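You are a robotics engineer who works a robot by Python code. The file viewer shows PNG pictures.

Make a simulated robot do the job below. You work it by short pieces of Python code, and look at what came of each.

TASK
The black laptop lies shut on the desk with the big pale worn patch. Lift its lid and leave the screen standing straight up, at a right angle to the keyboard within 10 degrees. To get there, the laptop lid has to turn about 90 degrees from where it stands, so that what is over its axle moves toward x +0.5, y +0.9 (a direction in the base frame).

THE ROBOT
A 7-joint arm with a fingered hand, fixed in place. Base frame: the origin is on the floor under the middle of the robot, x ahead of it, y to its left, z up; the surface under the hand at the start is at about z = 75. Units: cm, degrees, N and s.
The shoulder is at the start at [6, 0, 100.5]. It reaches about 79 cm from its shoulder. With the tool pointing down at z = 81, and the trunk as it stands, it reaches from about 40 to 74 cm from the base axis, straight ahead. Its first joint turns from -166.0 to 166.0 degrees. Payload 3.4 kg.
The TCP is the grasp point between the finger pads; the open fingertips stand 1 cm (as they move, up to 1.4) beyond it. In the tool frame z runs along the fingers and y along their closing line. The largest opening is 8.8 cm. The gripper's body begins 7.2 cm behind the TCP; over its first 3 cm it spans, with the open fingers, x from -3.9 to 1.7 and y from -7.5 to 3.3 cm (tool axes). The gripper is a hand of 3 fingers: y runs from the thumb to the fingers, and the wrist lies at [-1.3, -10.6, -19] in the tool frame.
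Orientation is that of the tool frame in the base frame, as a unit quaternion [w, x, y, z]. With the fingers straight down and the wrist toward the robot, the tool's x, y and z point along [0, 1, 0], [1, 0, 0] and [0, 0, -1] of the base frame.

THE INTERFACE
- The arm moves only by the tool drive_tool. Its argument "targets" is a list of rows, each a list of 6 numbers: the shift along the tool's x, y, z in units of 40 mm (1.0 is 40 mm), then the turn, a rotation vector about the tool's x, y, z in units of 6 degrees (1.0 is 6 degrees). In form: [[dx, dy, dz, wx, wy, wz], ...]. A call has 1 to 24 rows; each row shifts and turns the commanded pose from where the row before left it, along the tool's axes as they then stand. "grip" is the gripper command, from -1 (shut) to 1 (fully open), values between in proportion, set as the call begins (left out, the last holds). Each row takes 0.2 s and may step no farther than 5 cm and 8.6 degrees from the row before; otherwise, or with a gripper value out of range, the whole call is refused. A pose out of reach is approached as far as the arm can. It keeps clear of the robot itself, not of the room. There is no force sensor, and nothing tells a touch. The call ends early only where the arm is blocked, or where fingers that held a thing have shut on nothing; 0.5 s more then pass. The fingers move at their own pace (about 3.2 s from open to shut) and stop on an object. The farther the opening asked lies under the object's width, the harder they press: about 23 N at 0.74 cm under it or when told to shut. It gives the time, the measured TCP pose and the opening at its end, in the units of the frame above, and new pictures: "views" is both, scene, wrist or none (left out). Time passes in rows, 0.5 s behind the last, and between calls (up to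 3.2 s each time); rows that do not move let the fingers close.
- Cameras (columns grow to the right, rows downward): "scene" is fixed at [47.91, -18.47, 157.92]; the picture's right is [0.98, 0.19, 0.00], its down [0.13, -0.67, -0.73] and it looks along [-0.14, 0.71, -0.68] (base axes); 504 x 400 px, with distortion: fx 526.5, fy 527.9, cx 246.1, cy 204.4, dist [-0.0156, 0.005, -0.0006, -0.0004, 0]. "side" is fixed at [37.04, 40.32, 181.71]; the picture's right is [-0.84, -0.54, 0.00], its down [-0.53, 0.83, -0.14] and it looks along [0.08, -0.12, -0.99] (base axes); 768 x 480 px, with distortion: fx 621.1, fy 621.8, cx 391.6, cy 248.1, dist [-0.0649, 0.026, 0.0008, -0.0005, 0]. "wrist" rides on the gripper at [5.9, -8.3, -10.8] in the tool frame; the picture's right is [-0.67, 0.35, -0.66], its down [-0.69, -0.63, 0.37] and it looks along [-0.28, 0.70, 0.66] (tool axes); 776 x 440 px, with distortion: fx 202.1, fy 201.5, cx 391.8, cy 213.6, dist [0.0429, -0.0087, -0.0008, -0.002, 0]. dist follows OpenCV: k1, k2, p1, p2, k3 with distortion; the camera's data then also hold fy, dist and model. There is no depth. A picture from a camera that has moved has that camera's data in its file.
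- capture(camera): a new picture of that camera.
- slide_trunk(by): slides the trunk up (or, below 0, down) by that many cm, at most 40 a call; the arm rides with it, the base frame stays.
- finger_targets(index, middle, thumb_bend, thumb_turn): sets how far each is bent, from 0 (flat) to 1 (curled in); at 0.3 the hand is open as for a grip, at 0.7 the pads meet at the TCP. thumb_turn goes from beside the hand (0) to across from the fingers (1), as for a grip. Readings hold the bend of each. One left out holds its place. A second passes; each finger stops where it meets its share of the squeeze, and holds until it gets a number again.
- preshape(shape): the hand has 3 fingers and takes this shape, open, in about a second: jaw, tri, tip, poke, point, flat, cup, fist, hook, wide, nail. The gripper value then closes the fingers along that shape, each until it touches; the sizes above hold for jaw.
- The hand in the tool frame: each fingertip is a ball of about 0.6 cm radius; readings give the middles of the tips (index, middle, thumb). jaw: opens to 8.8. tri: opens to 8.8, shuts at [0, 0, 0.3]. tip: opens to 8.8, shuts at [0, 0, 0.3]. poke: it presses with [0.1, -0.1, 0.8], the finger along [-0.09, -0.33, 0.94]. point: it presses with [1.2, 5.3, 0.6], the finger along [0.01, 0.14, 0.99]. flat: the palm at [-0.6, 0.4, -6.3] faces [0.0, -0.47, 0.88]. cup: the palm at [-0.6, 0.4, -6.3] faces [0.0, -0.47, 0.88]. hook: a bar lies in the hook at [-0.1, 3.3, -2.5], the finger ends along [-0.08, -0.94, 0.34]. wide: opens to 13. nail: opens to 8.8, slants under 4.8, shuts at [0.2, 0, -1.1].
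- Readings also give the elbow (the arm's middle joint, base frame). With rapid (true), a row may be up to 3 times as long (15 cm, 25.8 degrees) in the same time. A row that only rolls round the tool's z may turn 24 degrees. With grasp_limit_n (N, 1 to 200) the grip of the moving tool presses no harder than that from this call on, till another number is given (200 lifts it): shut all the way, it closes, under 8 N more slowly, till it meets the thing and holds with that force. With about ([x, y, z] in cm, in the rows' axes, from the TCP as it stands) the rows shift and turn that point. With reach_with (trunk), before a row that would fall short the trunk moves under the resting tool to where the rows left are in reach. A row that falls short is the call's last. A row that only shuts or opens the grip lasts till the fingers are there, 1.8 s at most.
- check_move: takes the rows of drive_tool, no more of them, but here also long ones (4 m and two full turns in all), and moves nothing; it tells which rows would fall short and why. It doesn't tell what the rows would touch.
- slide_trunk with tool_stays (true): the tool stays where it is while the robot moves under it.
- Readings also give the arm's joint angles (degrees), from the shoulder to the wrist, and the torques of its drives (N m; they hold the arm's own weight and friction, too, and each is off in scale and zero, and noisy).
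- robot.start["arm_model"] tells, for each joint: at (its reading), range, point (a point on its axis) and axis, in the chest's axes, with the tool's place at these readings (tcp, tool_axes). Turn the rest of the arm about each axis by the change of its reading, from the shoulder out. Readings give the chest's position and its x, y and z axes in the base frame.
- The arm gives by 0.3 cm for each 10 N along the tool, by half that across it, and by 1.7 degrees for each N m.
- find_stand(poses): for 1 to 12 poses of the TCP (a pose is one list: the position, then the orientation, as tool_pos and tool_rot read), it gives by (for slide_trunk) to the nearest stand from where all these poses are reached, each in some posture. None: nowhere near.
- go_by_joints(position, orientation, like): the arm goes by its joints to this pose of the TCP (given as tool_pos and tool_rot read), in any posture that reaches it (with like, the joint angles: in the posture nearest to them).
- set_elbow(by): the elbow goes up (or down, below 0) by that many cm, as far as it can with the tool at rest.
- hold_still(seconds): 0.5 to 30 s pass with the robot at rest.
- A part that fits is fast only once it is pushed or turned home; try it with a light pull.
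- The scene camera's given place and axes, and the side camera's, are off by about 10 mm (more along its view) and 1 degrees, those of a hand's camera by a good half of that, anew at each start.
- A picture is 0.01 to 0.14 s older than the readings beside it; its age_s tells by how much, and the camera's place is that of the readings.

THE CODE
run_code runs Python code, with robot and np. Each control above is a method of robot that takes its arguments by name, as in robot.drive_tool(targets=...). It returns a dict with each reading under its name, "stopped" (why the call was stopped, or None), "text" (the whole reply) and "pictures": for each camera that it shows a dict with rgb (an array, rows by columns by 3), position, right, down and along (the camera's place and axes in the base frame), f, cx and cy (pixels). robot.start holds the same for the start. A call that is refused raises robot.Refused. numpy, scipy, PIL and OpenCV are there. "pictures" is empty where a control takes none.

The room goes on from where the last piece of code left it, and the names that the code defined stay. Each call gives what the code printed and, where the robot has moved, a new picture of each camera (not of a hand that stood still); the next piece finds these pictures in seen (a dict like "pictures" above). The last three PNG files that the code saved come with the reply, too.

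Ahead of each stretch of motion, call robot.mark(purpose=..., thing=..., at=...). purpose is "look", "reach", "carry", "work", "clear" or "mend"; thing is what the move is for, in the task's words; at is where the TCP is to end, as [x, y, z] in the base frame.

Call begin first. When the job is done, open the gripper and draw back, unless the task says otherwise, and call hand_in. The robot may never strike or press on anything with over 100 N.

Request:
begin()

```text
The code runs in /workdir/runs/start0.
clock: 0.0
tool_pos: [14.81, 43.18, 120.38]
tool_rot: [0.001, 0.708, 0.706, 0.0]
gripper_width: 8.77
shape: jaw
bend: [0.3, 0.3, 0.3, 0.97]
fingertips: [[0.56, 4.87, 0.2], [-0.87, 4.98, 0.32], [0.03, -5.07, 0.1]]
joint angles: [-96.6, 32.1, -12.7, 27.7, -33.4, 113.8, 70.3]
joint torques: [-0.29, -10.93, -0.82, -3.31, -0.33, -0.27, 0.12]
elbow: [4.84, 16.66, 120.73]
trunk travel left (down, up): [-47.8, 11.2]
chest position: [-0.01, 0.14, 100.41]
chest axes: [[1.0, 0.0004, 0.0009], [-0.0004, 1.0, -0.0013], [-0.0009, 0.0013, 1.0]]
at 0 s; pictures: scene, wrist, side
```

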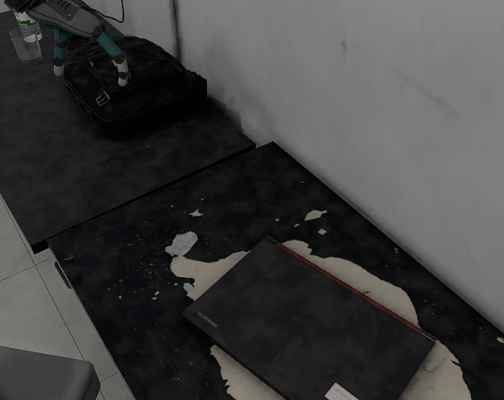

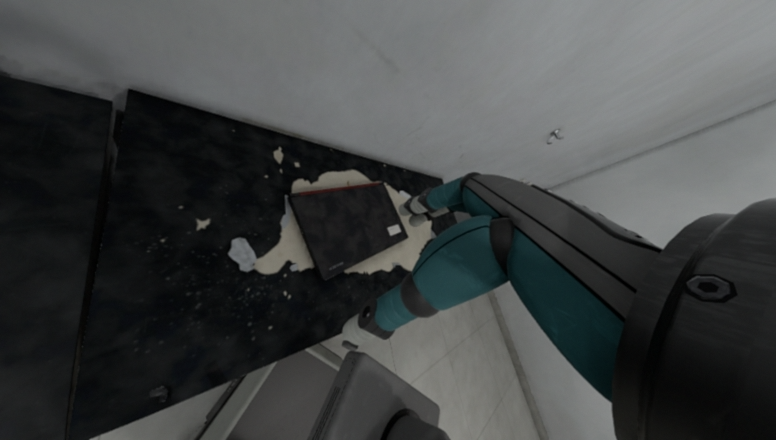

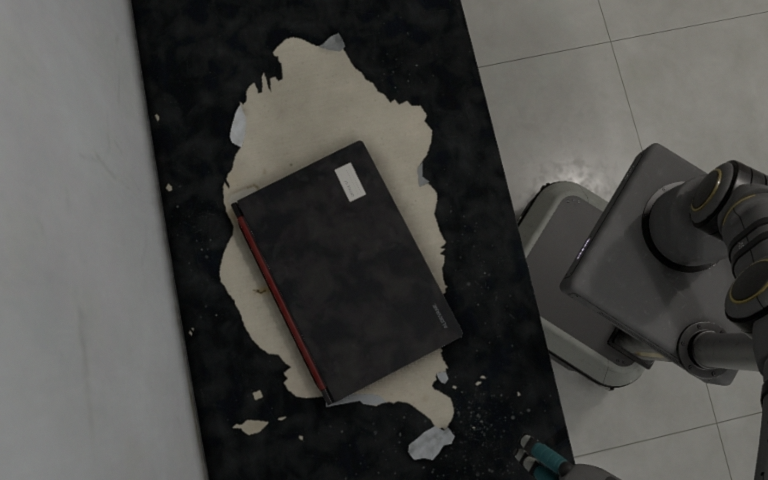

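```python
import numpy as np, cv2
from PIL import Image
S=robot.start
print(S.keys())
for k,v in S.items():
    if k not in('pictures','text'): print(k,v)
for k,p in S['pictures'].items():
    print(k,{a:b for a,b in p.items() if a!='rgb'})
def up(p,box,sc,name,g=0.6):
    im=p['rgb'][box[1]:box[3],box[0]:box[2]]
    im=(255*(im/255.)**g).astype(np.uint8)
    im=cv2.resize(im,None,fx=sc,fy=sc,interpolation=cv2.INTER_CUBIC)
    Image.fromarray(im).save(name)
P=S['pictures']
up(P['scene'],(160,215,470,400),4,'a.png')
up(P['side'],(210,120,490,430),4,'b.png')
up(P['wrist'],(270,160,430,295),7,'c.png')
```

```text
dict_keys(['stopped', 'text', 'clock', 'tool_pos', 'tool_rot', 'gripper_width', 'shape', 'bend', 'fingertips', 'joint angles', 'joint torques', 'elbow', 'trunk travel left (down, up)', 'chest position', 'chest axes', 'pictures', 'arm_model'])
stopped None
clock 0.0
tool_pos [14.81, 43.18, 120.38]
tool_rot [0.001, 0.708, 0.706, 0.0]
gripper_width 8.77
shape jaw
bend [0.3, 0.3, 0.3, 0.97]
fingertips [[0.56, 4.87, 0.2], [-0.87, 4.98, 0.32], [0.03, -5.07, 0.1]]
joint angles [-96.6, 32.1, -12.7, 27.7, -33.4, 113.8, 70.3]
joint torques [-0.29, -10.93, -0.82, -3.31, -0.33, -0.27, 0.12]
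elbow [4.84, 16.66, 120.73]
trunk travel left (down, up) [-47.8, 11.2]
chest position [-0.01, 0.14, 100.41]
chest axes [[1.0, 0.0004, 0.0009], [-0.0004, 1.0, -0.0013], [-0.0009, 0.0013, 1.0]]
arm_model {'at': [-96.6, 32.14, -12.65, 27.67, -33.35, 113.84, 70.29], 'range': [[-164.0, 164.0], [-84.0, 118.0], [-147.0, 147.0], [2.0, 147.0], [-164.0, 164.0], [-115.0, 115.0], [-172.0, 172.0]], 'point': [[6.08, -0.11, -15.32], [6.09, -0.13, 0.03], [5.62, 3.98, 6.65], [4.94, 16.5, 20.32], [4.51, 23.32, 28.31], [4.58, 41.48, 39.08], [8.78, 41.5, 33.49]], 'axis': [[-0.0009, 0.0013, -1.0], [-0.9934, -0.1149, 0.0008], [-0.0603, 0.5273, 0.8475], [-0.9907, 0.0723, -0.1155], [0.0033, 0.8602, 0.51], [-0.7526, 0.338, -0.5651], [0.6009, 0.0016, -0.7993]], 'slides': [False, False, False, False, False, False, False], 'tcp': [15.15, 42.79, 20.09], 'tool_axes': [[-0.0004, 1.0, 0.0017], [1.0, 0.0004, -0.0011], [-0.0011, 0.0017, -1.0]]}
scene {'position': array([ 47.91, -18.47, 157.92]), 'right': array([0.9811, 0.1933, 0.    ]), 'down': array([ 0.1324, -0.672 , -0.7287]), 'along': array([-0.1408,  0.7149, -0.6849]), 'f': 526.5, 'cx': 246.1, 'cy': 204.4, 'fy': 527.9, 'dist': array([-0.0156,  0.005 , -0.0006, -0.0004,  0.    ]), 'model': 'radial', 'age_s': 0.047}
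wrist {'position': array([  6.49,  49.11, 131.31]), 'right': array([ 0.3492, -0.6684,  0.6568]), 'down': array([-0.6289, -0.6867, -0.3644]), 'along': array([ 0.6946, -0.2858, -0.6602]), 'f': 202.1, 'cx': 391.8, 'cy': 213.6, 'fy': 201.5, 'dist': array([ 0.0429, -0.0087, -0.0008, -0.002 ,  0.    ]), 'model': 'radial', 'age_s': 0.049}
side {'position': array([ 37.04,  40.32, 181.71]), 'right': array([-0.8431, -0.5377,  0.    ]), 'down': array([-0.5323,  0.8347, -0.1413]), 'along': array([ 0.076 , -0.1192, -0.99  ]), 'f': 621.1, 'cx': 391.6, 'cy': 248.1, 'fy': 621.8, 'dist': array([-0.0649,  0.026 ,  0.0008, -0.0005,  0.    ]), 'model': 'radial', 'age_s': 0.043}
at 0 s; pictures: a.png, b.png, c.png
```

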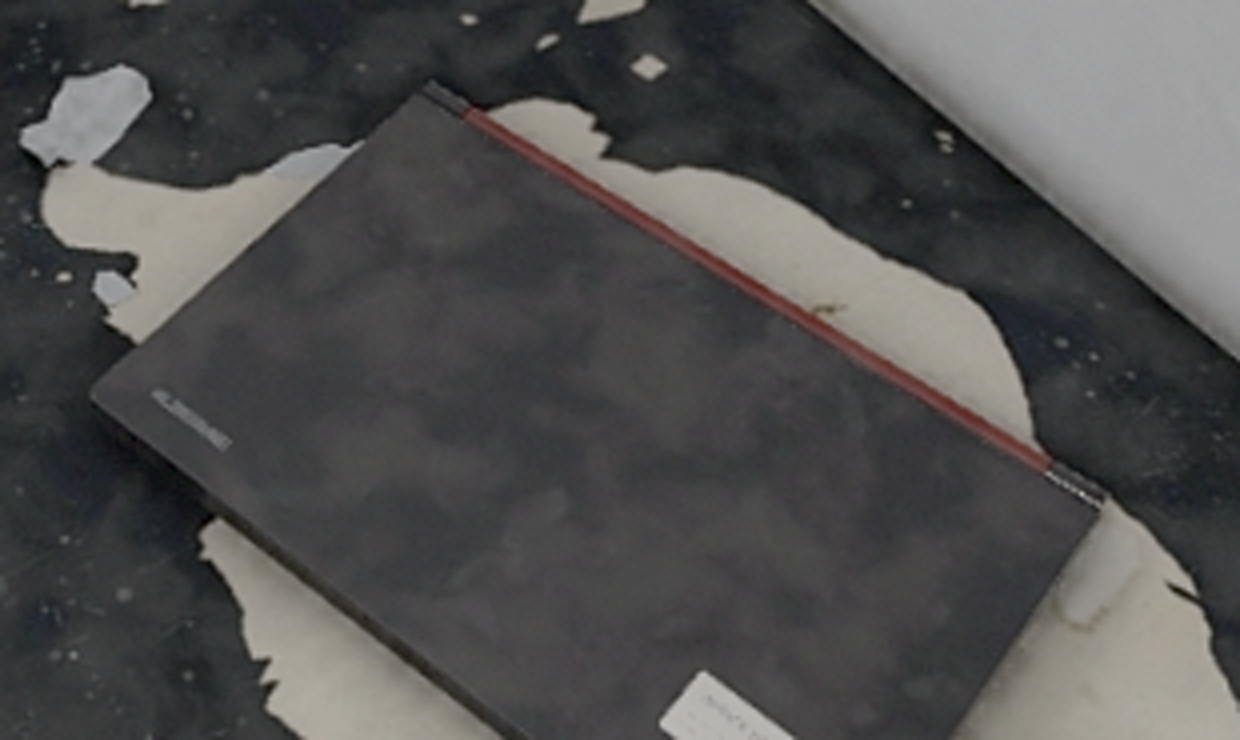

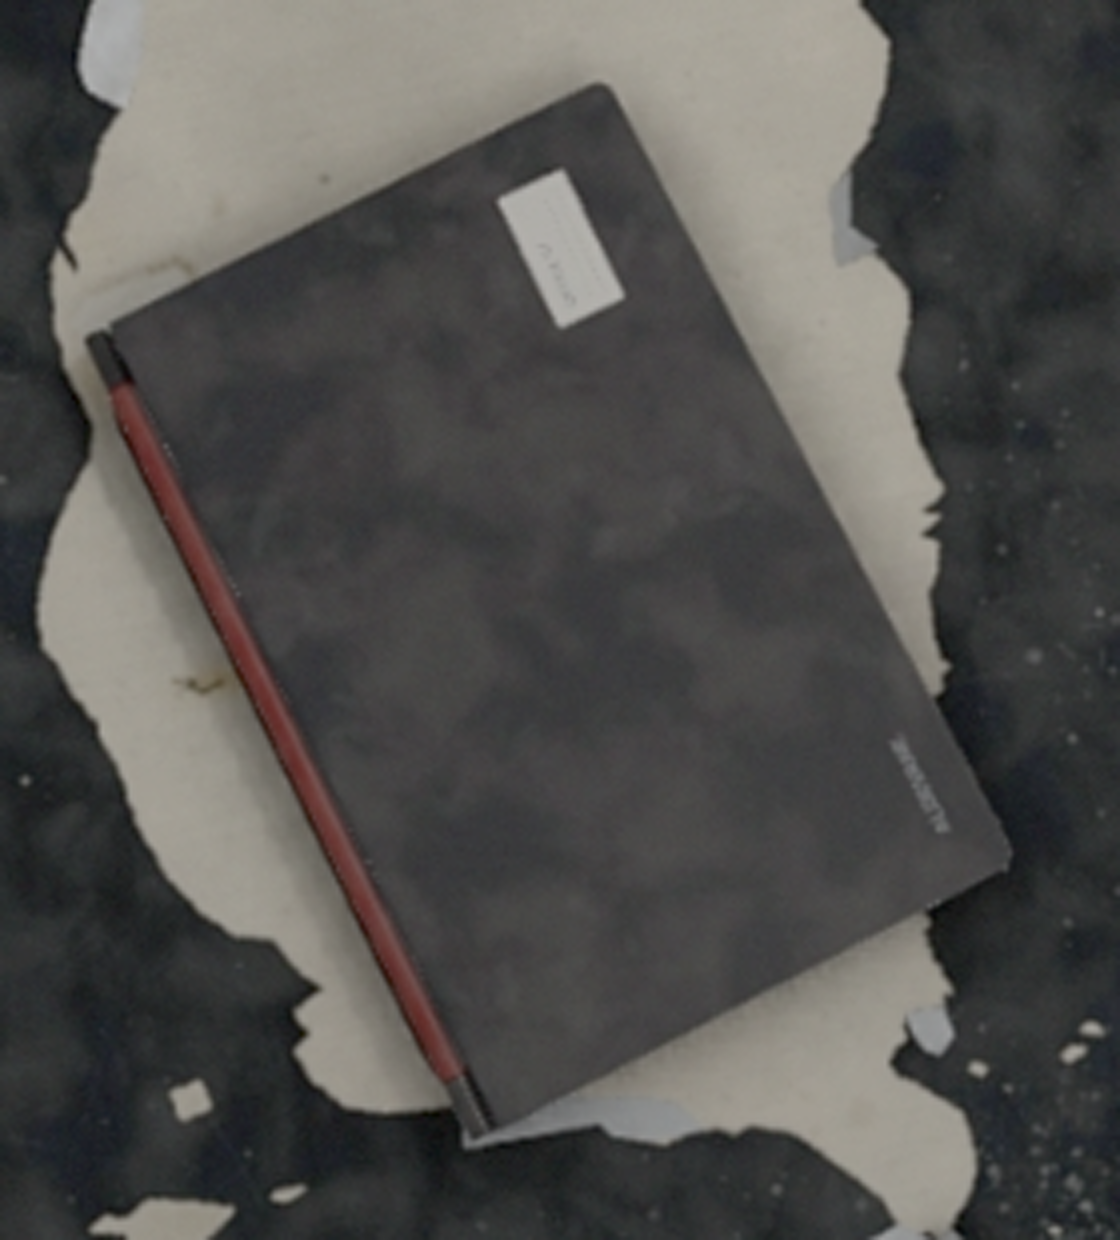

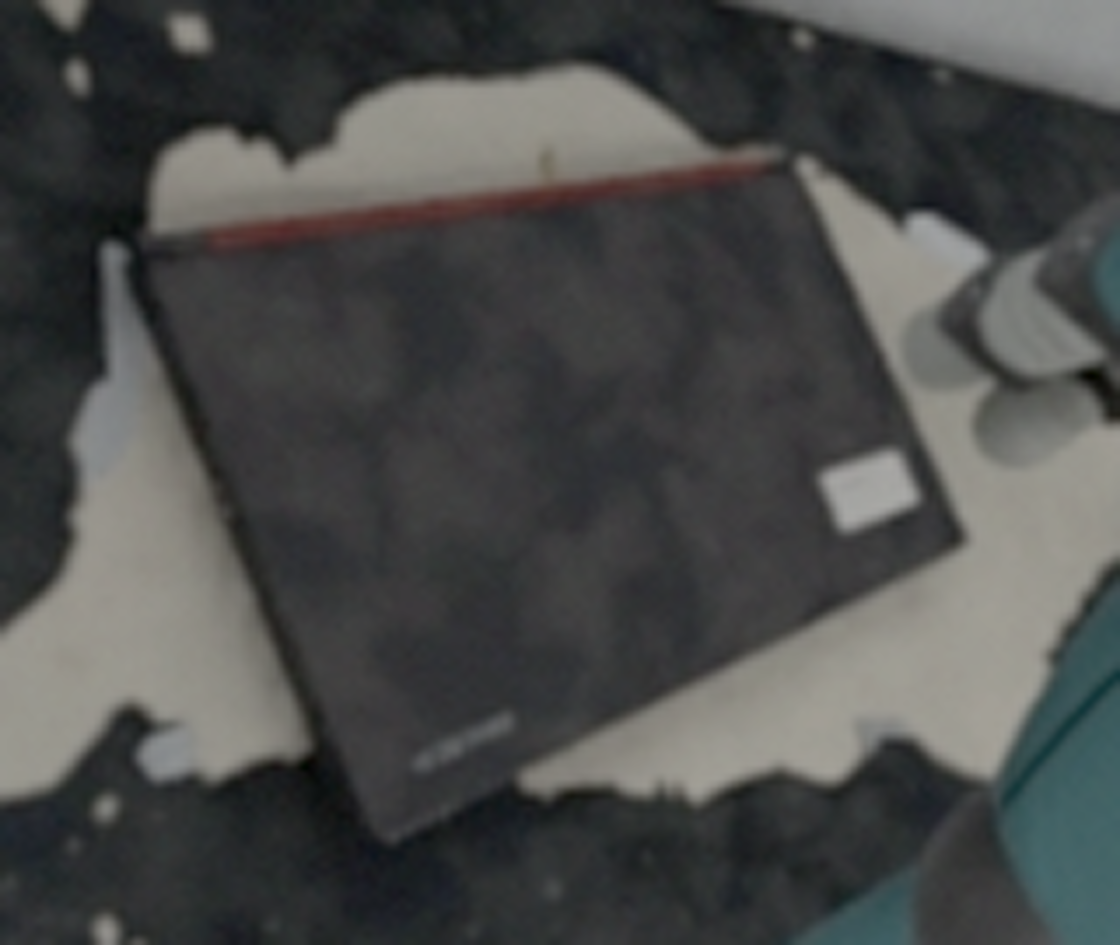

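```python
from scipy.spatial.transform import Rotation as Rot
from scipy.optimize import least_squares
def cam(p):
    R=np.array([p['right'],p['down'],p['along']],float)
    u,s,vt=np.linalg.svd(R); R=u@vt
    return dict(R=R,t=np.array(p['position'],float),K=np.array([[p['f'],0,p['cx']],[0,p['fy'],p['cy']],[0,0,1.]]),d=np.array(p['dist'],float))
def proj(c,X):
    X=np.atleast_2d(np.array(X,float))
    Y=(X-c['t'])@c['R'].T
    return cv2.projectPoints(Y,np.zeros(3),np.zeros(3),c['K'],c['d'])[0].reshape(-1,2)
def ray(c,uv):
    n=cv2.undistortPointsIter(np.array(uv,float).reshape(1,1,2),c['K'],c['d'],None,None,(3,100,1e-9)).ravel()
    d=c['R'].T@np.array([n[0],n[1],1]); return d/np.linalg.norm(d)
def onz(c,uv,z):
    d=ray(c,uv); return c['t']+d*(z-c['t'][2])/d[2]
def tri(obs):
    A=np.zeros((3,3));b=np.zeros(3)
    for c,uv in obs:
        d=ray(c,uv);M=np.eye(3)-np.outer(d,d);A+=M;b+=M@c['t']
    X=np.linalg.solve(A,b)
    return X,[np.round(proj(c,X)[0]-uv,1) for c,uv in obs]
C={k:cam(P[k]) for k in P}
def un(box,sc,u,v): return np.array([box[0]+(u+.5)/sc-.5,box[1]+(v+.5)/sc-.5])
a=lambda u,v:un((160,215),4,u,v); b=lambda u,v:un((210,120),4,u,v); c_=lambda u,v:un((270,160),7,u,v)
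pts={'sq':dict(scene=a(648,67),side=b(190,1101),wrist=c_(190,32)),
'sp2':dict(scene=a(547,42),side=b(287,1194),wrist=c_(77,75)),
'sp3':dict(scene=a(64,276),side=b(979,1068),wrist=c_(105,808)),
'mark':dict(scene=a(822,312),side=b(203,686),wrist=c_(547,162)),
'A':dict(scene=a(87,394),side=b(1014,866),wrist=c_(388,847)),
'B':dict(scene=a(420,92),side=b(497,1130),wrist=c_(145,262)),
'C':dict(scene=a(1100,510),side=b(110,325),wrist=c_(797,172)),
'D':dict(side=b(606,78),wrist=c_(968,540)),
'l1':dict(scene=a(702,669),side=b(561,329),wrist=c_(817,474)),
'l2':dict(scene=a(658,722),side=b(626,296),wrist=c_(843,536)),
'l3':dict(side=b(563,168),wrist=c_(923,502)),
'l4':dict(side=b(496,200),wrist=c_(896,446)),
'redL':dict(scene=a(468,114),side=b(450,1078),wrist=c_(208,241)),
'redR':dict(scene=a(1050,465),side=b(120,388),wrist=c_(775,165)),
}
for k,o in pts.items():
    X,r=tri([(C[n],uv) for n,uv in o.items()]); print(k,X.round(2),r)
up(P['scene'],(0,0,504,400),3,'a.png')
up(P['side'],(100,0,640,480),3,'b.png')
up(P['wrist'],(80,70,470,420),4,'c.png')
```

```text
sq [49.51 60.75 76.89] [array([3.8, 1.4]), array([4.7, 5.7]), array([ 1.6, -0.3])]
sp2 [44.02 61.71 76.78] [array([3.9, 1.3]), array([4.8, 5.8]), array([ 1.8, -0.1])]
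sp3 [22.78 41.82 76.29] [array([3.7, 1.2]), array([4.5, 4.1]), array([ 1.5, -0.5])]
mark [58.96 46.24 76.88] [array([3.4, 1.3]), array([3.1, 4.9]), array([ 1.1, -0.1])]
A [26.38 33.76 78.92] [array([3.3, 0.8]), array([4.7, 1.8]), array([ 0.2, -1. ])]
B [38.16 54.46 79.17] [array([3.6, 1.5]), array([4.8, 5.3]), array([ 1.7, -0.5])]
C [70.49 35.81 79.27] [array([2.8, 2.3]), array([1.9, 5.2]), array([ 1.2, -0.2])]
D [59.76 14.73 78.03] [array([-0.7,  0.4]), array([0.2, 0.3])]
l1 [54.4  25.49 79.18] [array([3.4, 1.3]), array([2.2, 3.9]), array([0.8, 0.1])]
l2 [52.75 22.72 79.25] [array([2.7, 2.1]), array([3. , 3.6]), array([ 0.7, -0.8])]
l3 [58.94 19.   78.51] [array([ 0.4, -0.3]), array([-0.1, -0.2])]
l4 [60.7  21.85 78.31] [array([-0.4,  0.3]), array([0.1, 0.2])]
redL [40.84 53.7  78.93] [array([4.1, 1.5]), array([5.4, 5. ]), array([ 1.4, -0.6])]
redR [68.41 37.47 79.92] [array([3.3, 1.1]), array([2.9, 3.4]), array([ 0.5, -0.3])]
at 0 s; pictures: a.png, b.png, c.png
```

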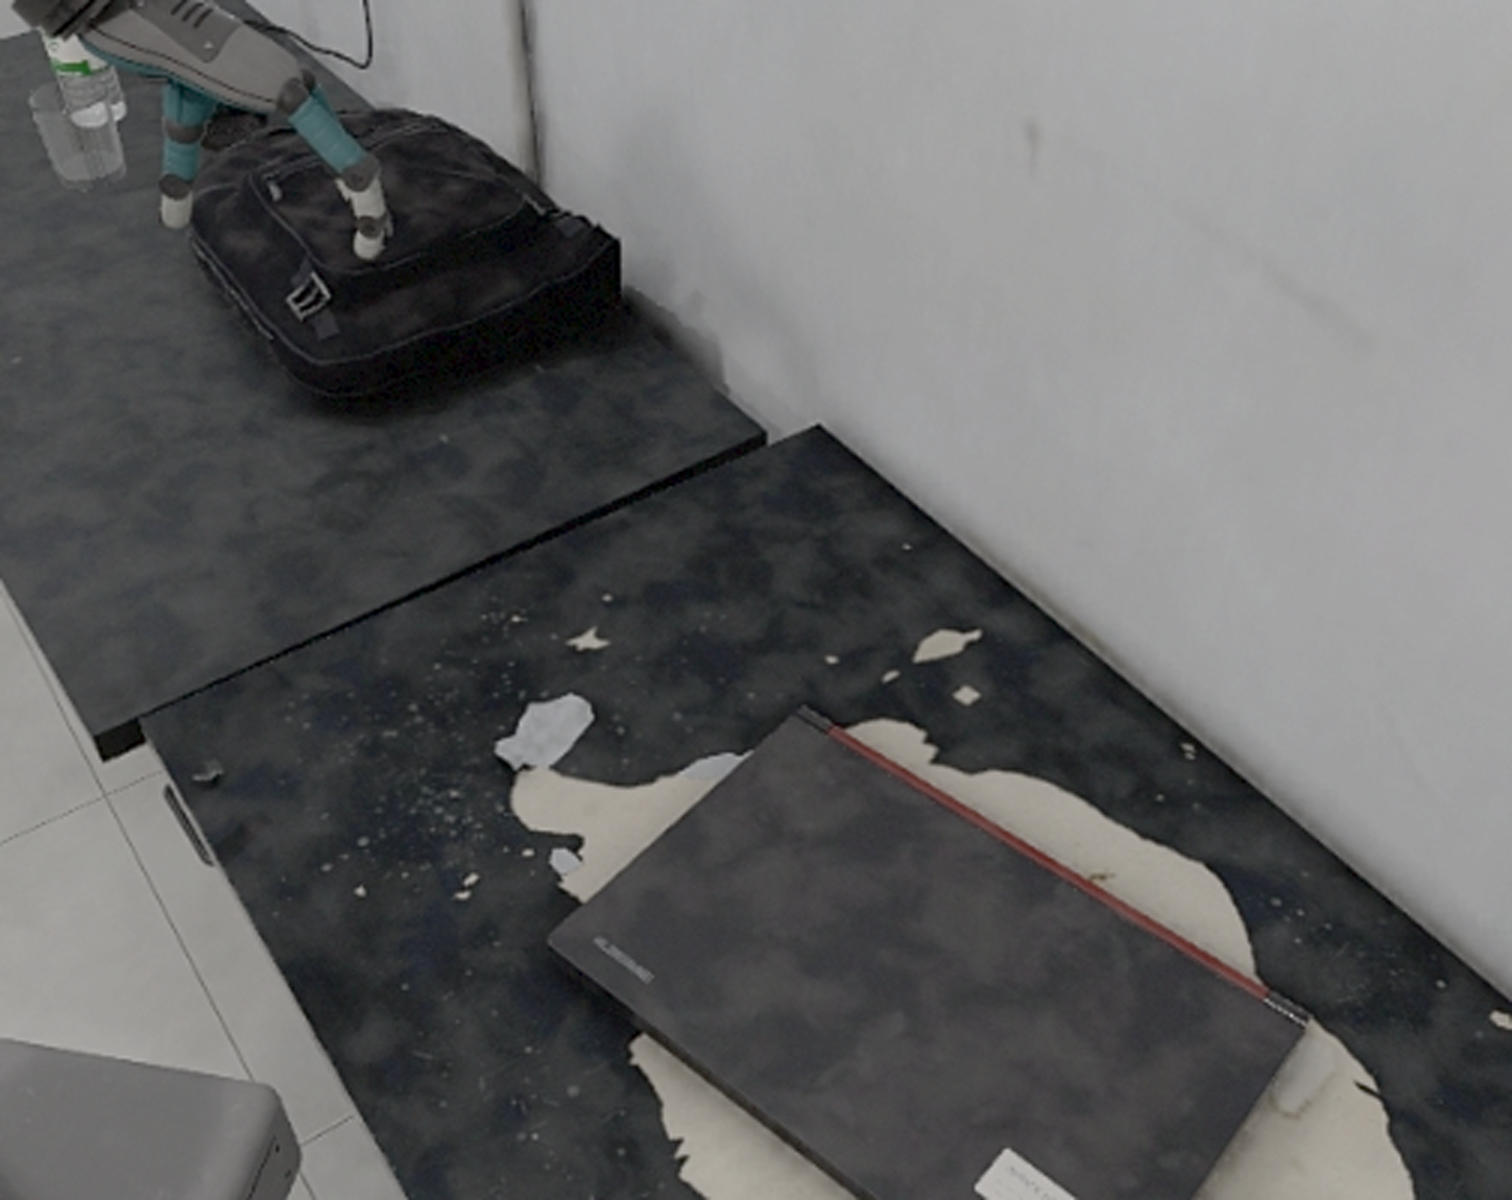

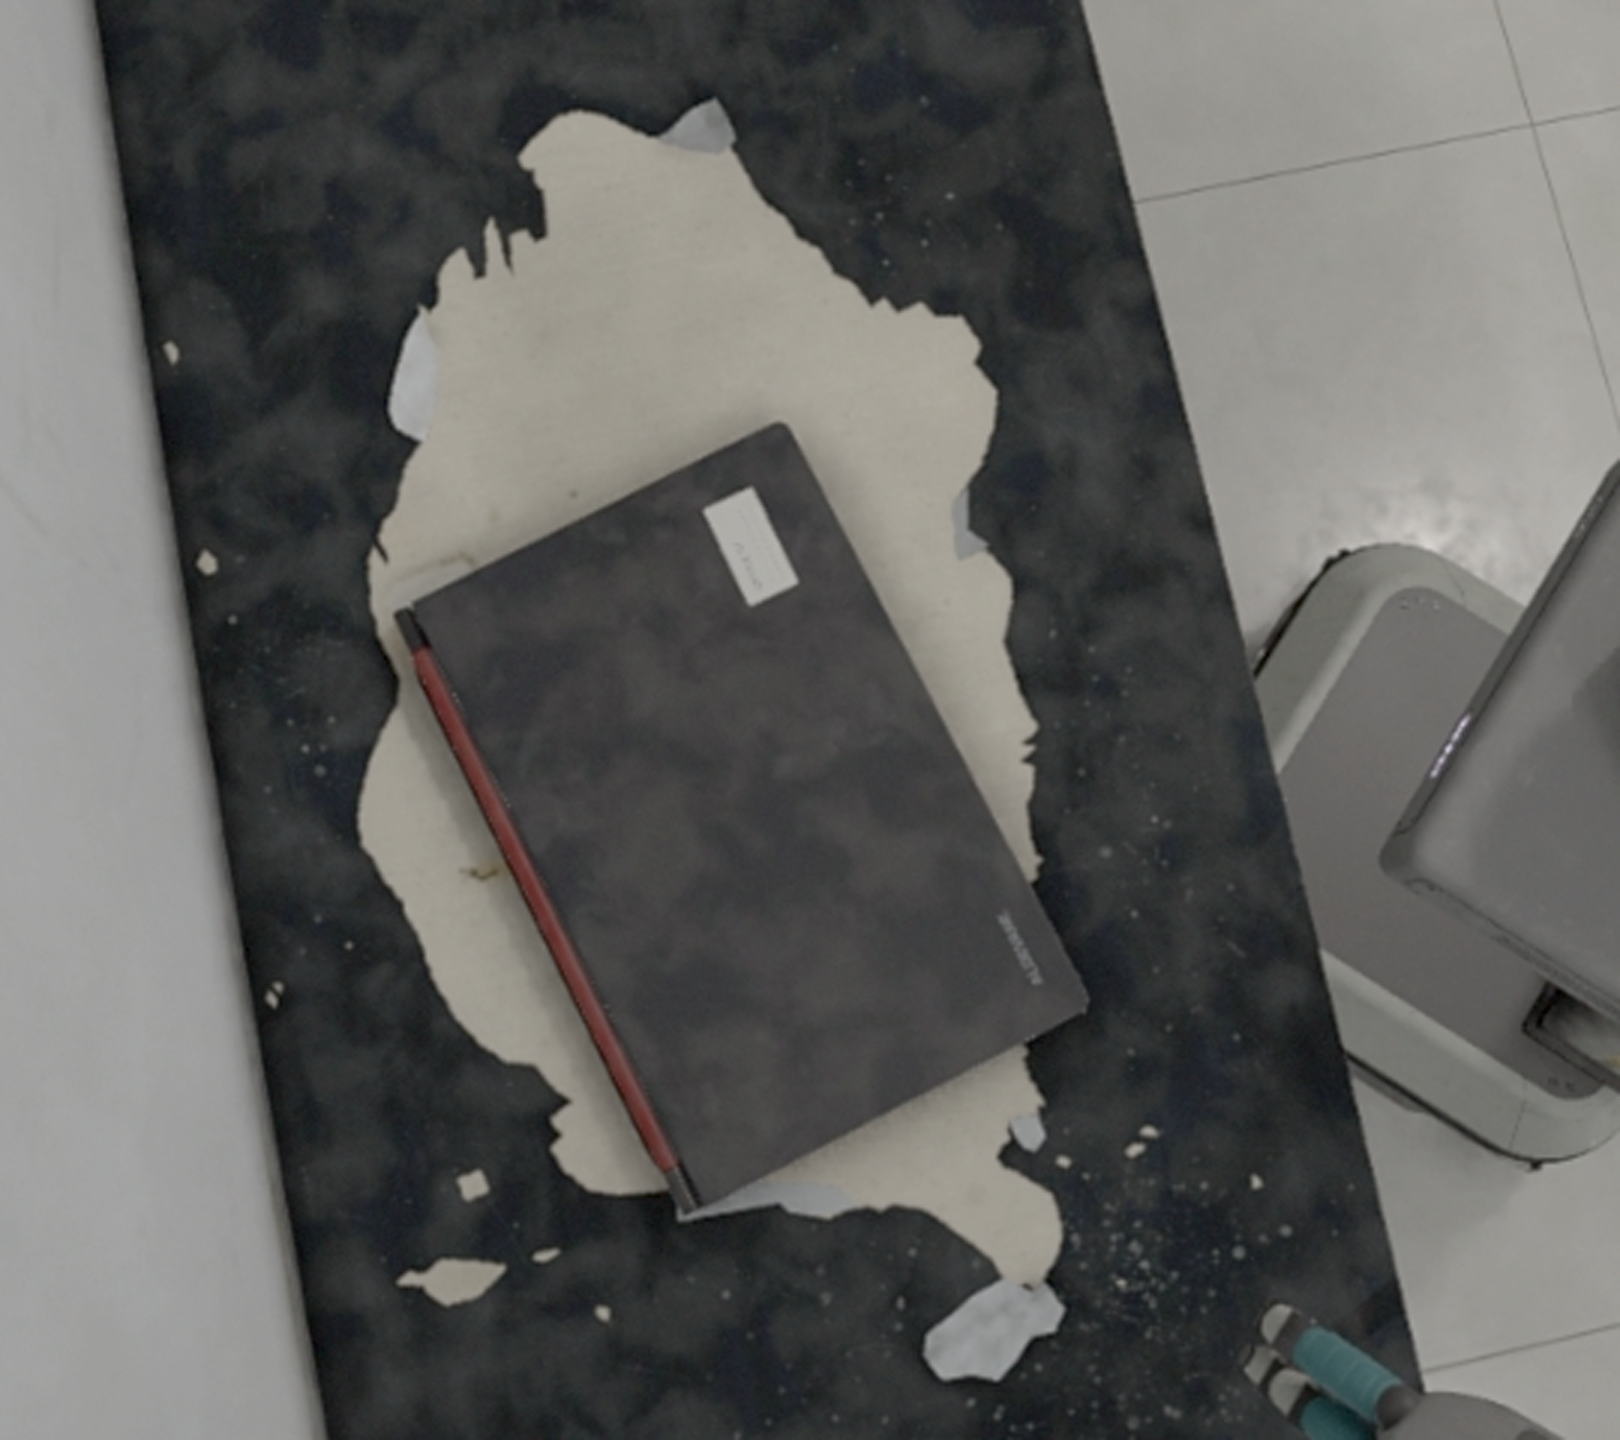

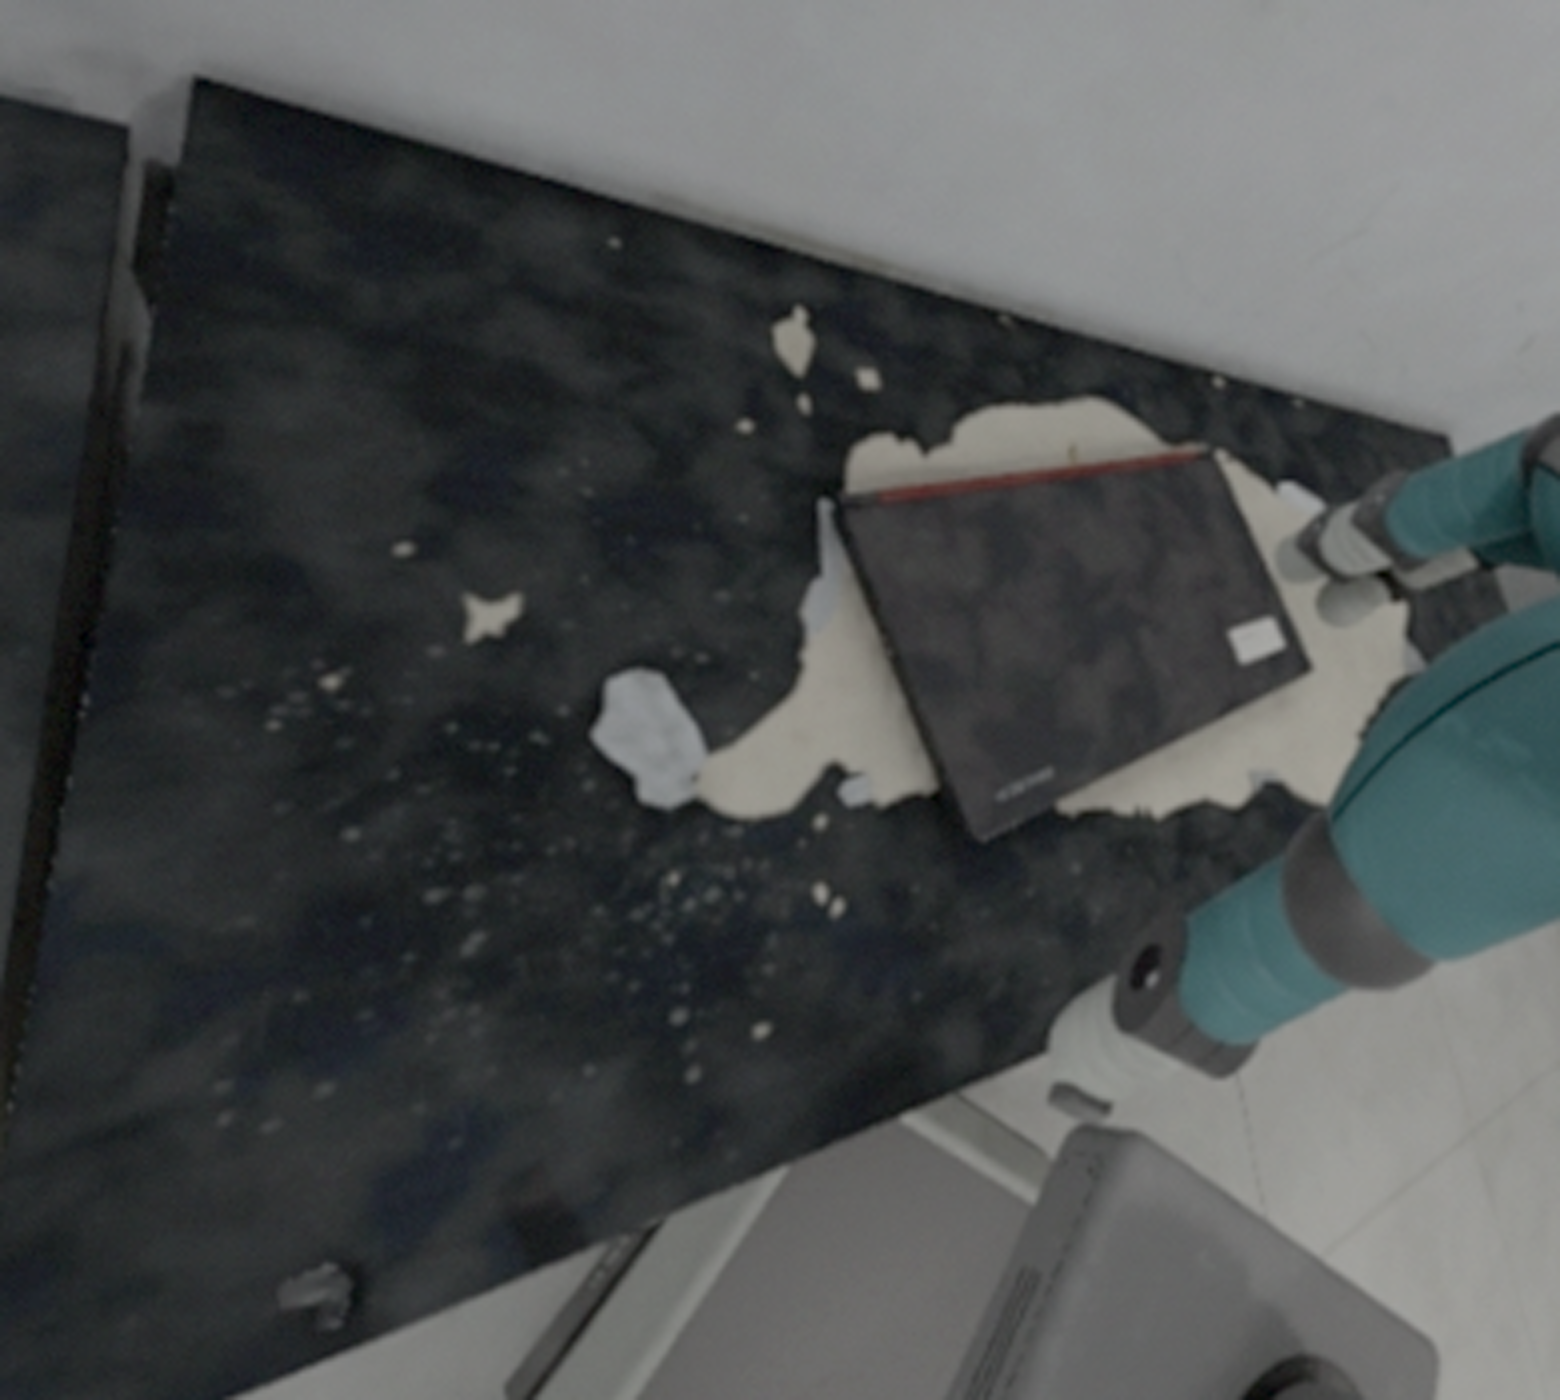

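```python
def refine(p,uv,r=3):
    g=cv2.cvtColor(p['rgb'],cv2.COLOR_RGB2GRAY).astype(float)
    x,y=int(round(uv[0])),int(round(uv[1]))
    w=g[y-r:y+r+1,x-r:x+r+1]; w=np.clip(w-(w.min()+0.35*(w.max()-w.min())),0,None)
    yy,xx=np.mgrid[y-r:y+r+1,x-r:x+r+1]
    return np.array([(w*xx).sum(),(w*yy).sum()])/w.sum()
a3=lambda u,v:un((0,0),3,u,v); b3=lambda u,v:un((100,0),3,u,v); c4=lambda u,v:un((80,70),4,u,v)
desk={'sq':pts['sq'],'sp2':pts['sp2'],'sp3':pts['sp3'],
's4':dict(scene=a3(831,659),side=b3(602,1312),wrist=c4(745,425)),
's5':dict(scene=a3(361,890),side=b3(1256,1181),wrist=c4(762,1029)),
's6':dict(scene=a3(607,597),wrist=c4(402,548)),
's7':dict(scene=a3(906,546),wrist=c4(614,242)),
's8':dict(side=b3(207,561),wrist=c4(1219,382)),
's9':dict(side=b3(171,352),wrist=c4(1298,402)),
's10':dict(scene=a3(1440,983),side=b3(232,620)),
's11':dict(scene=a3(1159,797),side=b3(349,945)),
}
desk={k:{n:refine(P[n],uv,5 if k=='sq' else 3) for n,uv in o.items()} for k,o in desk.items()}
desk['s12']=dict(scene=a3(471,879),side=b3(1134,1150),wrist=c4(821,893))
desk['s13']=dict(scene=a3(463,895),side=b3(1149,1132),wrist=c4(837,907))
desk['corner']=dict(scene=a3(819,424),wrist=c4(194,76))
lid={k:pts[k] for k in ['A','B','C','D','l1','l2','l3','l4']}
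def TR(r): 
    q=r['tool_rot']; return Rot.from_quat([q[1],q[2],q[3],q[0]]).as_matrix(),np.array(r['tool_pos'])
R0,t0=TR(S)
tips=np.array(S['fingertips'])@R0.T+t0
for n in C: print(n,proj(C[n],tips))
def mark(p,c,box,sc,name,X=None,g=0.6,lines=None):
    im=p['rgb'][box[1]:box[3],box[0]:box[2]]
    im=(255*(im/255.)**g).astype(np.uint8)
    im=cv2.resize(im,None,fx=sc,fy=sc,interpolation=cv2.INTER_CUBIC)
    f=lambda uv:tuple(int(round(x)) for x in (uv-np.array(box[:2])+.5)*sc-.5)
    if X is not None:
        for x in np.atleast_2d(X):
            uv=proj(c,x)[0]; rad=0.6*c['K'][0,0]/((x-c['t'])@c['R'][2])*sc
            cv2.circle(im,f(uv),int(abs(rad)),(255,255,0),1)
    if lines is not None:
        for x0,x1 in lines:
            U=proj(c,np.linspace(x0,x1,30))
            for u in U: cv2.circle(im,f(u),1,(0,255,0),-1)
    if name: Image.fromarray(im).save(name)
    return im
i1=mark(P['scene'],C['scene'],(40,30,150,100),8,None,tips)
i2=mark(P['side'],C['side'],(490,410,600,480),8,None,tips)
Image.fromarray(np.vstack([i1,i2])).save('a.png')
mark(P['wrist'],C['wrist'],(320,170,480,370),6,'b.png',tips)
up(P['scene'],(175,300,305,400),10,'c.png',0.45)
```

```text
scene [[135.10244549  76.33026652]
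 [132.41434929  82.28697441]
 [ 67.87065762  70.80339017]]
wrist [[401.87152762 207.50677115]
 [411.51255849 218.07009297]
 [351.91527616 323.00048569]]
side [[524.58232044 464.31997179]
 [531.03103195 450.58496029]
 [615.54278375 516.29253416]]
at 0 s; pictures: a.png, b.png, c.png
```

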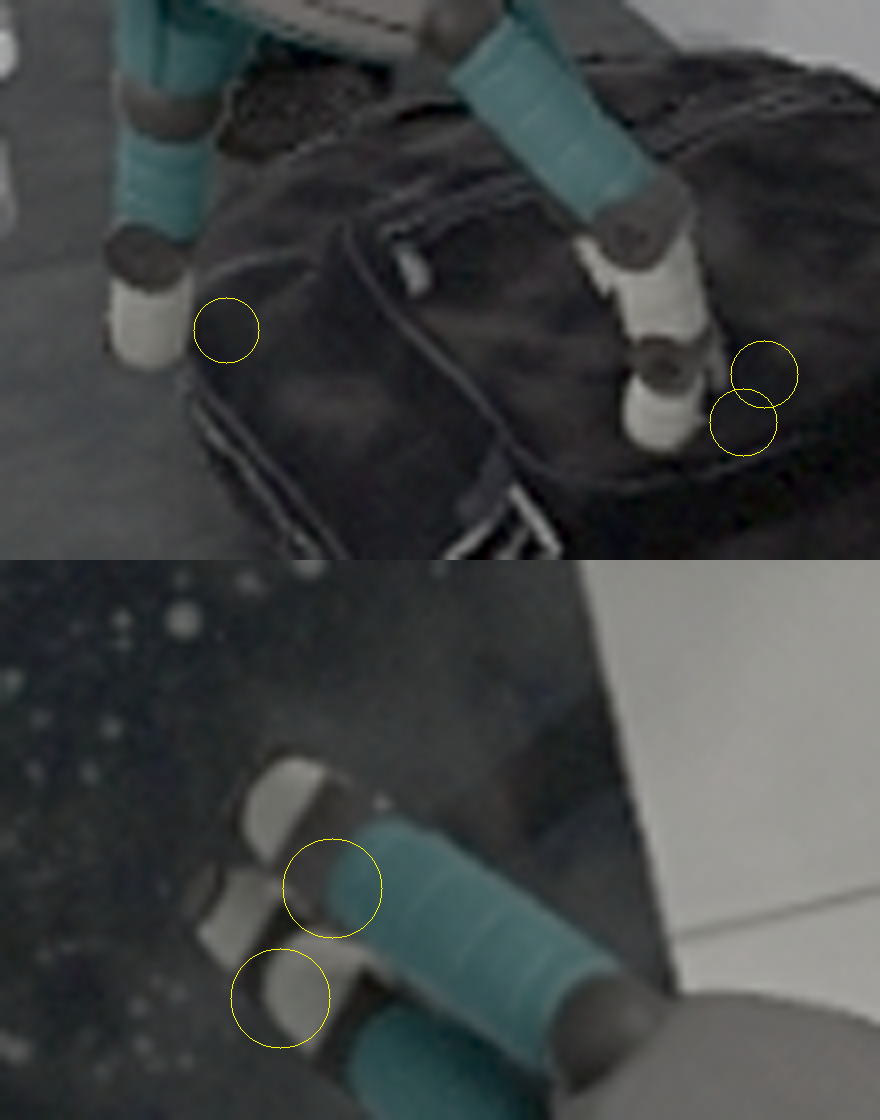

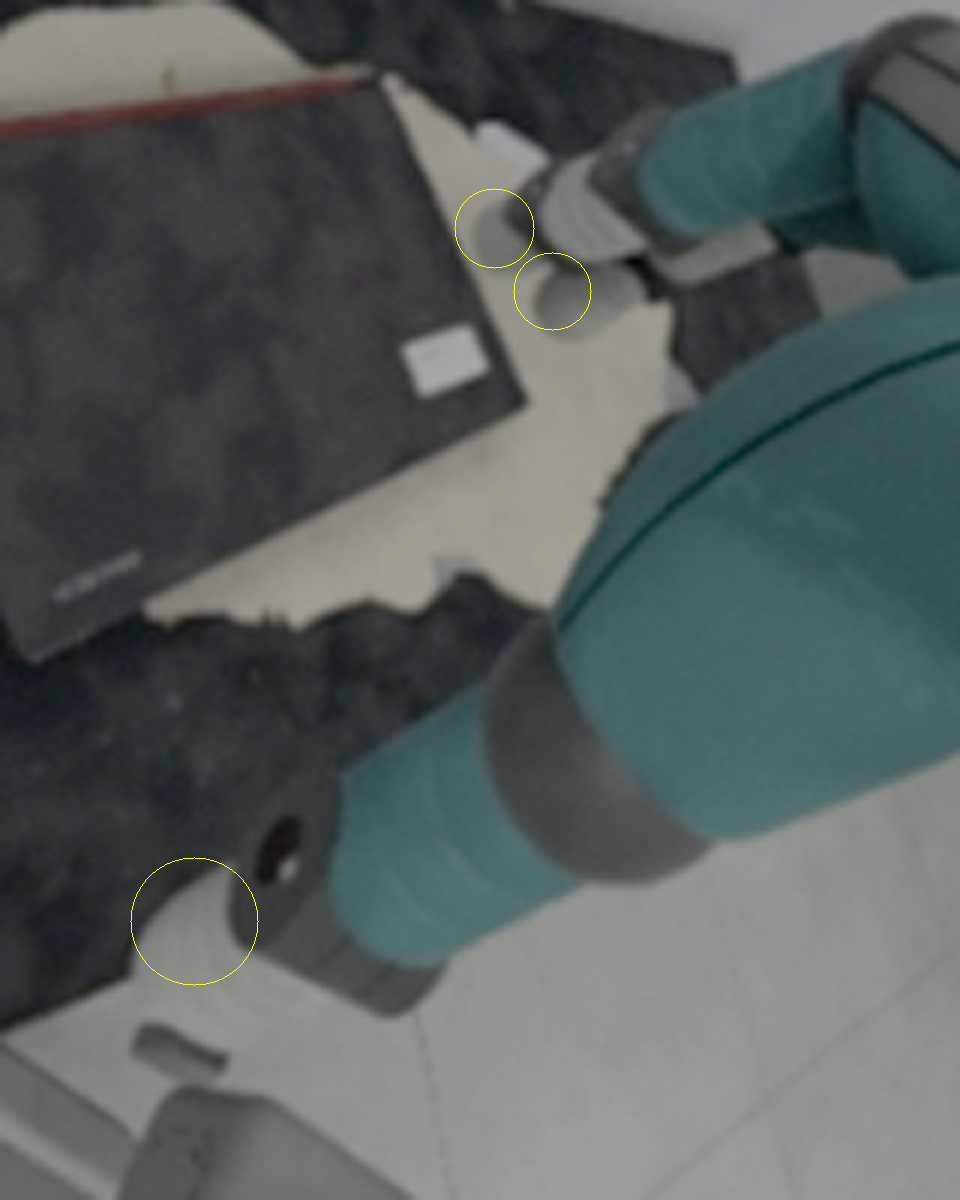

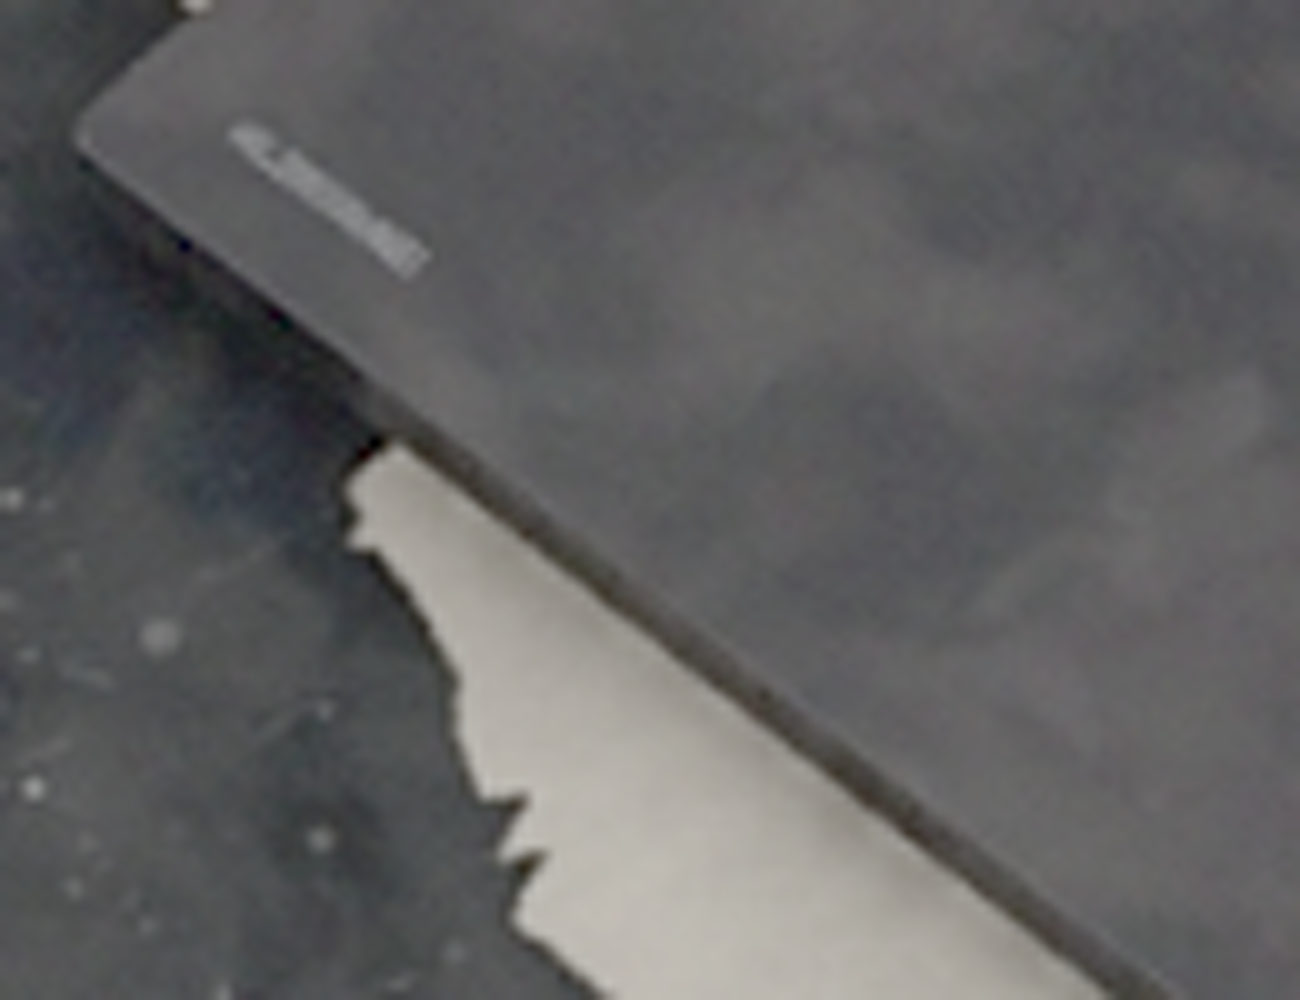

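```python
C0={k:cam(P[k]) for k in P}
Wr=C0['wrist']['R']@R0; Wt=R0.T@(C0['wrist']['t']-t0)   # camera in tool frame
print(Wr,Wt)
poses={'wrist':(R0,t0)}
tipobs=[('scene',tips[2],un((40,30),8,150,331),1.),('scene',tips[1],un((40,30),8,661,415),.7),
('side',tips[0],un((490,410),8,243,915-560),1.5),('side',tips[1],un((490,410),8,293,808-560),1.5),
('wrist',tips[0],un((320,170),6,511,232),1.),('wrist',tips[1],un((320,170),6,575,298),1.),('wrist',tips[2],un((320,170),6,203,962),3.)]
def cams(x):
    o={}
    for i,n in enumerate(['scene','side']):
        c=dict(C0[n]); c['R']=Rot.from_rotvec(np.radians(x[6*i:6*i+3])).as_matrix()@c['R']; c['t']=c['t']+x[6*i+3:6*i+6]; o[n]=c
    wr=Rot.from_rotvec(np.radians(x[12:15])).as_matrix()@Wr; wt=Wt+x[15:18]
    for n,(R,t) in poses.items():
        c=dict(C0['wrist']); c['R']=wr@R.T; c['t']=t+R@wt; o[n]=c
    return o
def BA(zprior=(75,1.0),verbose=True):
    dk=list(desk); lk=list(lid)
    cs=cams(np.zeros(18))
    x0=np.concatenate([np.zeros(18),[75,77.5]]+[tri([(cs[n],u) for n,u in o.items()])[0][:2] for o in list(desk.values())+list(lid.values())])
    def f(x):
        cs=cams(x); r=[x[:18]/np.array([.7]*3+[.8]*3+[.7]*3+[.8]*3+[.45]*3+[.4]*3),[(x[18]-zprior[0])/zprior[1]]]
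        for i,o in enumerate(list(desk.values())+list(lid.values())):
            X=np.r_[x[20+2*i:22+2*i],x[18] if i<len(dk) else x[19]]
            for n,u in o.items(): r.append((proj(cs[n],X)[0]-u)/(0.3 if i<len(dk) else 0.5))
        for n,X,u,s in tipobs: r.append((proj(cs[n],X)[0]-u)/s)
        return np.concatenate(r)
    s=least_squares(f,x0,loss='soft_l1',f_scale=2)
    x=s.x; sd=np.sqrt(np.diag(np.linalg.inv(s.jac.T@s.jac)))
    out={k:np.r_[x[20+2*i:22+2*i],x[18] if i<len(dk) else x[19]] for i,k in enumerate(dk+lk)}
    if verbose:
        print('cost',s.cost,len(s.fun),x[:20].round(2),sd[:22].round(2))
        cs=cams(x)
        for k,o in {**desk,**lid}.items(): print(k,out[k].round(2),{n:tuple((proj(cs[n],out[k])[0]-u).round(1).tolist()) for n,u in o.items()})
        for n,X,u,s_ in tipobs: print(n,(proj(cs[n],X)[0]-u).round(1))
    return x,out
xb,O=BA(); C=cams(xb)
for p,q in ['AB','DC','AD','BC']: 
    d=O[q]-O[p]; print(p,q,np.linalg.norm(d),np.degrees(np.arctan2(d[1],d[0])))
for uv in [b3(1081,0),b3(1424,1390),b3(96,0),b3(328,1438)]: print(onz(C['side'],uv,xb[18]))
```

```text
[[-0.66829882  0.35202897 -0.6553261 ]
 [-0.68799614 -0.62752297  0.36452194]
 [-0.2829099   0.69447141  0.66156742]] [  5.89098825  -8.321246   -10.95012888]
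cost 42.983220621266994 145 [ 6.300e-01 -3.900e-01 -6.800e-01  5.700e-01  2.400e-01  5.200e-01
  2.200e-01  1.300e-01  5.000e-01 -5.800e-01  4.600e-01  8.700e-01
  1.400e-01  8.000e-01 -3.800e-01 -5.000e-02  5.200e-01  3.300e-01
  7.485e+01  7.740e+01] [0.14 0.26 0.22 0.43 0.47 0.33 0.22 0.21 0.3  0.29 0.31 0.43 0.25 0.2
 0.23 0.11 0.11 0.11 0.35 0.34 0.3  0.29]
sq [50.18 61.91 74.85] {'scene': (-0.0, -0.0), 'side': (0.1, -0.0), 'wrist': (0.0, -0.2)}
sp2 [44.54 62.89 74.85] {'scene': (0.2, -0.1), 'side': (0.2, -0.1), 'wrist': (-0.1, -0.1)}
sp3 [22.78 42.5  74.85] {'scene': (0.1, 0.1), 'side': (0.0, 0.1), 'wrist': (0.1, 0.1)}
s4 [40.03 63.72 74.85] {'scene': (0.0, 0.0), 'side': (0.0, -0.1), 'wrist': (-0.1, -0.0)}
s5 [12.93 37.55 74.85] {'scene': (0.0, 0.1), 'side': (0.0, 0.3), 'wrist': (0.2, 0.0)}
s6 [22.08 67.26 74.85] {'scene': (0.2, 0.1), 'wrist': (-0.1, 0.1)}
s7 [44.22 77.27 74.85] {'scene': (0.1, -0.1), 'wrist': (-0.0, 0.1)}
s8 [84.2  40.85 74.85] {'side': (-0.2, -0.0), 'wrist': (-0.5, 1.1)}
s9 [93.85 31.42 74.85] {'side': (-0.2, 0.0), 'wrist': (-0.2, 2.1)}
s10 [80.87 42.75 74.85] {'scene': (0.1, -0.3), 'side': (0.2, -0.2)}
s11 [63.93 54.69 74.85] {'scene': (0.0, -0.0), 'side': (0.0, -0.0)}
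s12 [19.73 39.75 74.85] {'scene': (-0.0, 0.0), 'side': (0.1, 0.0), 'wrist': (0.0, -0.2)}
s13 [19.57 38.45 74.85] {'scene': (-0.1, -0.1), 'side': (-0.1, -0.0), 'wrist': (0.1, 0.0)}
corner [34.97 91.99 74.85] {'scene': (-0.1, 0.0), 'wrist': (0.0, -0.1)}
A [26.38 34.4  77.4 ] {'scene': (-0.3, -0.2), 'side': (0.1, -1.0), 'wrist': (-1.3, -0.6)}
B [38.51 55.43 77.4 ] {'scene': (-0.2, 0.3), 'side': (-0.1, -0.0), 'wrist': (-0.1, -0.3)}
C [71.56 36.31 77.4 ] {'scene': (-0.6, 0.2), 'side': (-0.3, -0.0), 'wrist': (1.0, -0.6)}
D [59.52 15.38 77.4 ] {'side': (-0.1, 0.2), 'wrist': (1.0, 0.1)}
l1 [54.97 25.83 77.4 ] {'scene': (-0.1, 0.1), 'side': (-0.2, 0.2), 'wrist': (0.6, 0.1)}
l2 [53.36 23.12 77.4 ] {'scene': (-0.2, 0.6), 'side': (-0.0, 0.5), 'wrist': (0.3, -1.0)}
l3 [58.85 19.73 77.4 ] {'side': (0.2, -0.1), 'wrist': (-0.3, -0.4)}
l4 [60.51 22.56 77.4 ] {'side': (-0.0, 0.1), 'wrist': (0.2, 0.0)}
scene [-0.  -0.7]
scene [ 0.9 -0.2]
side [-0.3 -0.2]
side [-0.  -0.2]
wrist [0.2 0.4]
wrist [-0.4  0.2]
wrist [-0.1  1.9]
A B 24.277635682930068 60.03051066320473
D C 24.143734279590614 60.09248445934576
A D 38.203404956554266 -29.856061370966437
B C 38.17725959708079 -30.056961935819555
[ 59.57985989 -18.11199834  74.85071308]
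[-1.15582362 42.16470438 74.85071308]
[111.87487583  15.32372981  74.85071308]
[49.12102715 77.98604252 74.85071308]
at 0 s; pictures: none, as the robot has not moved
```

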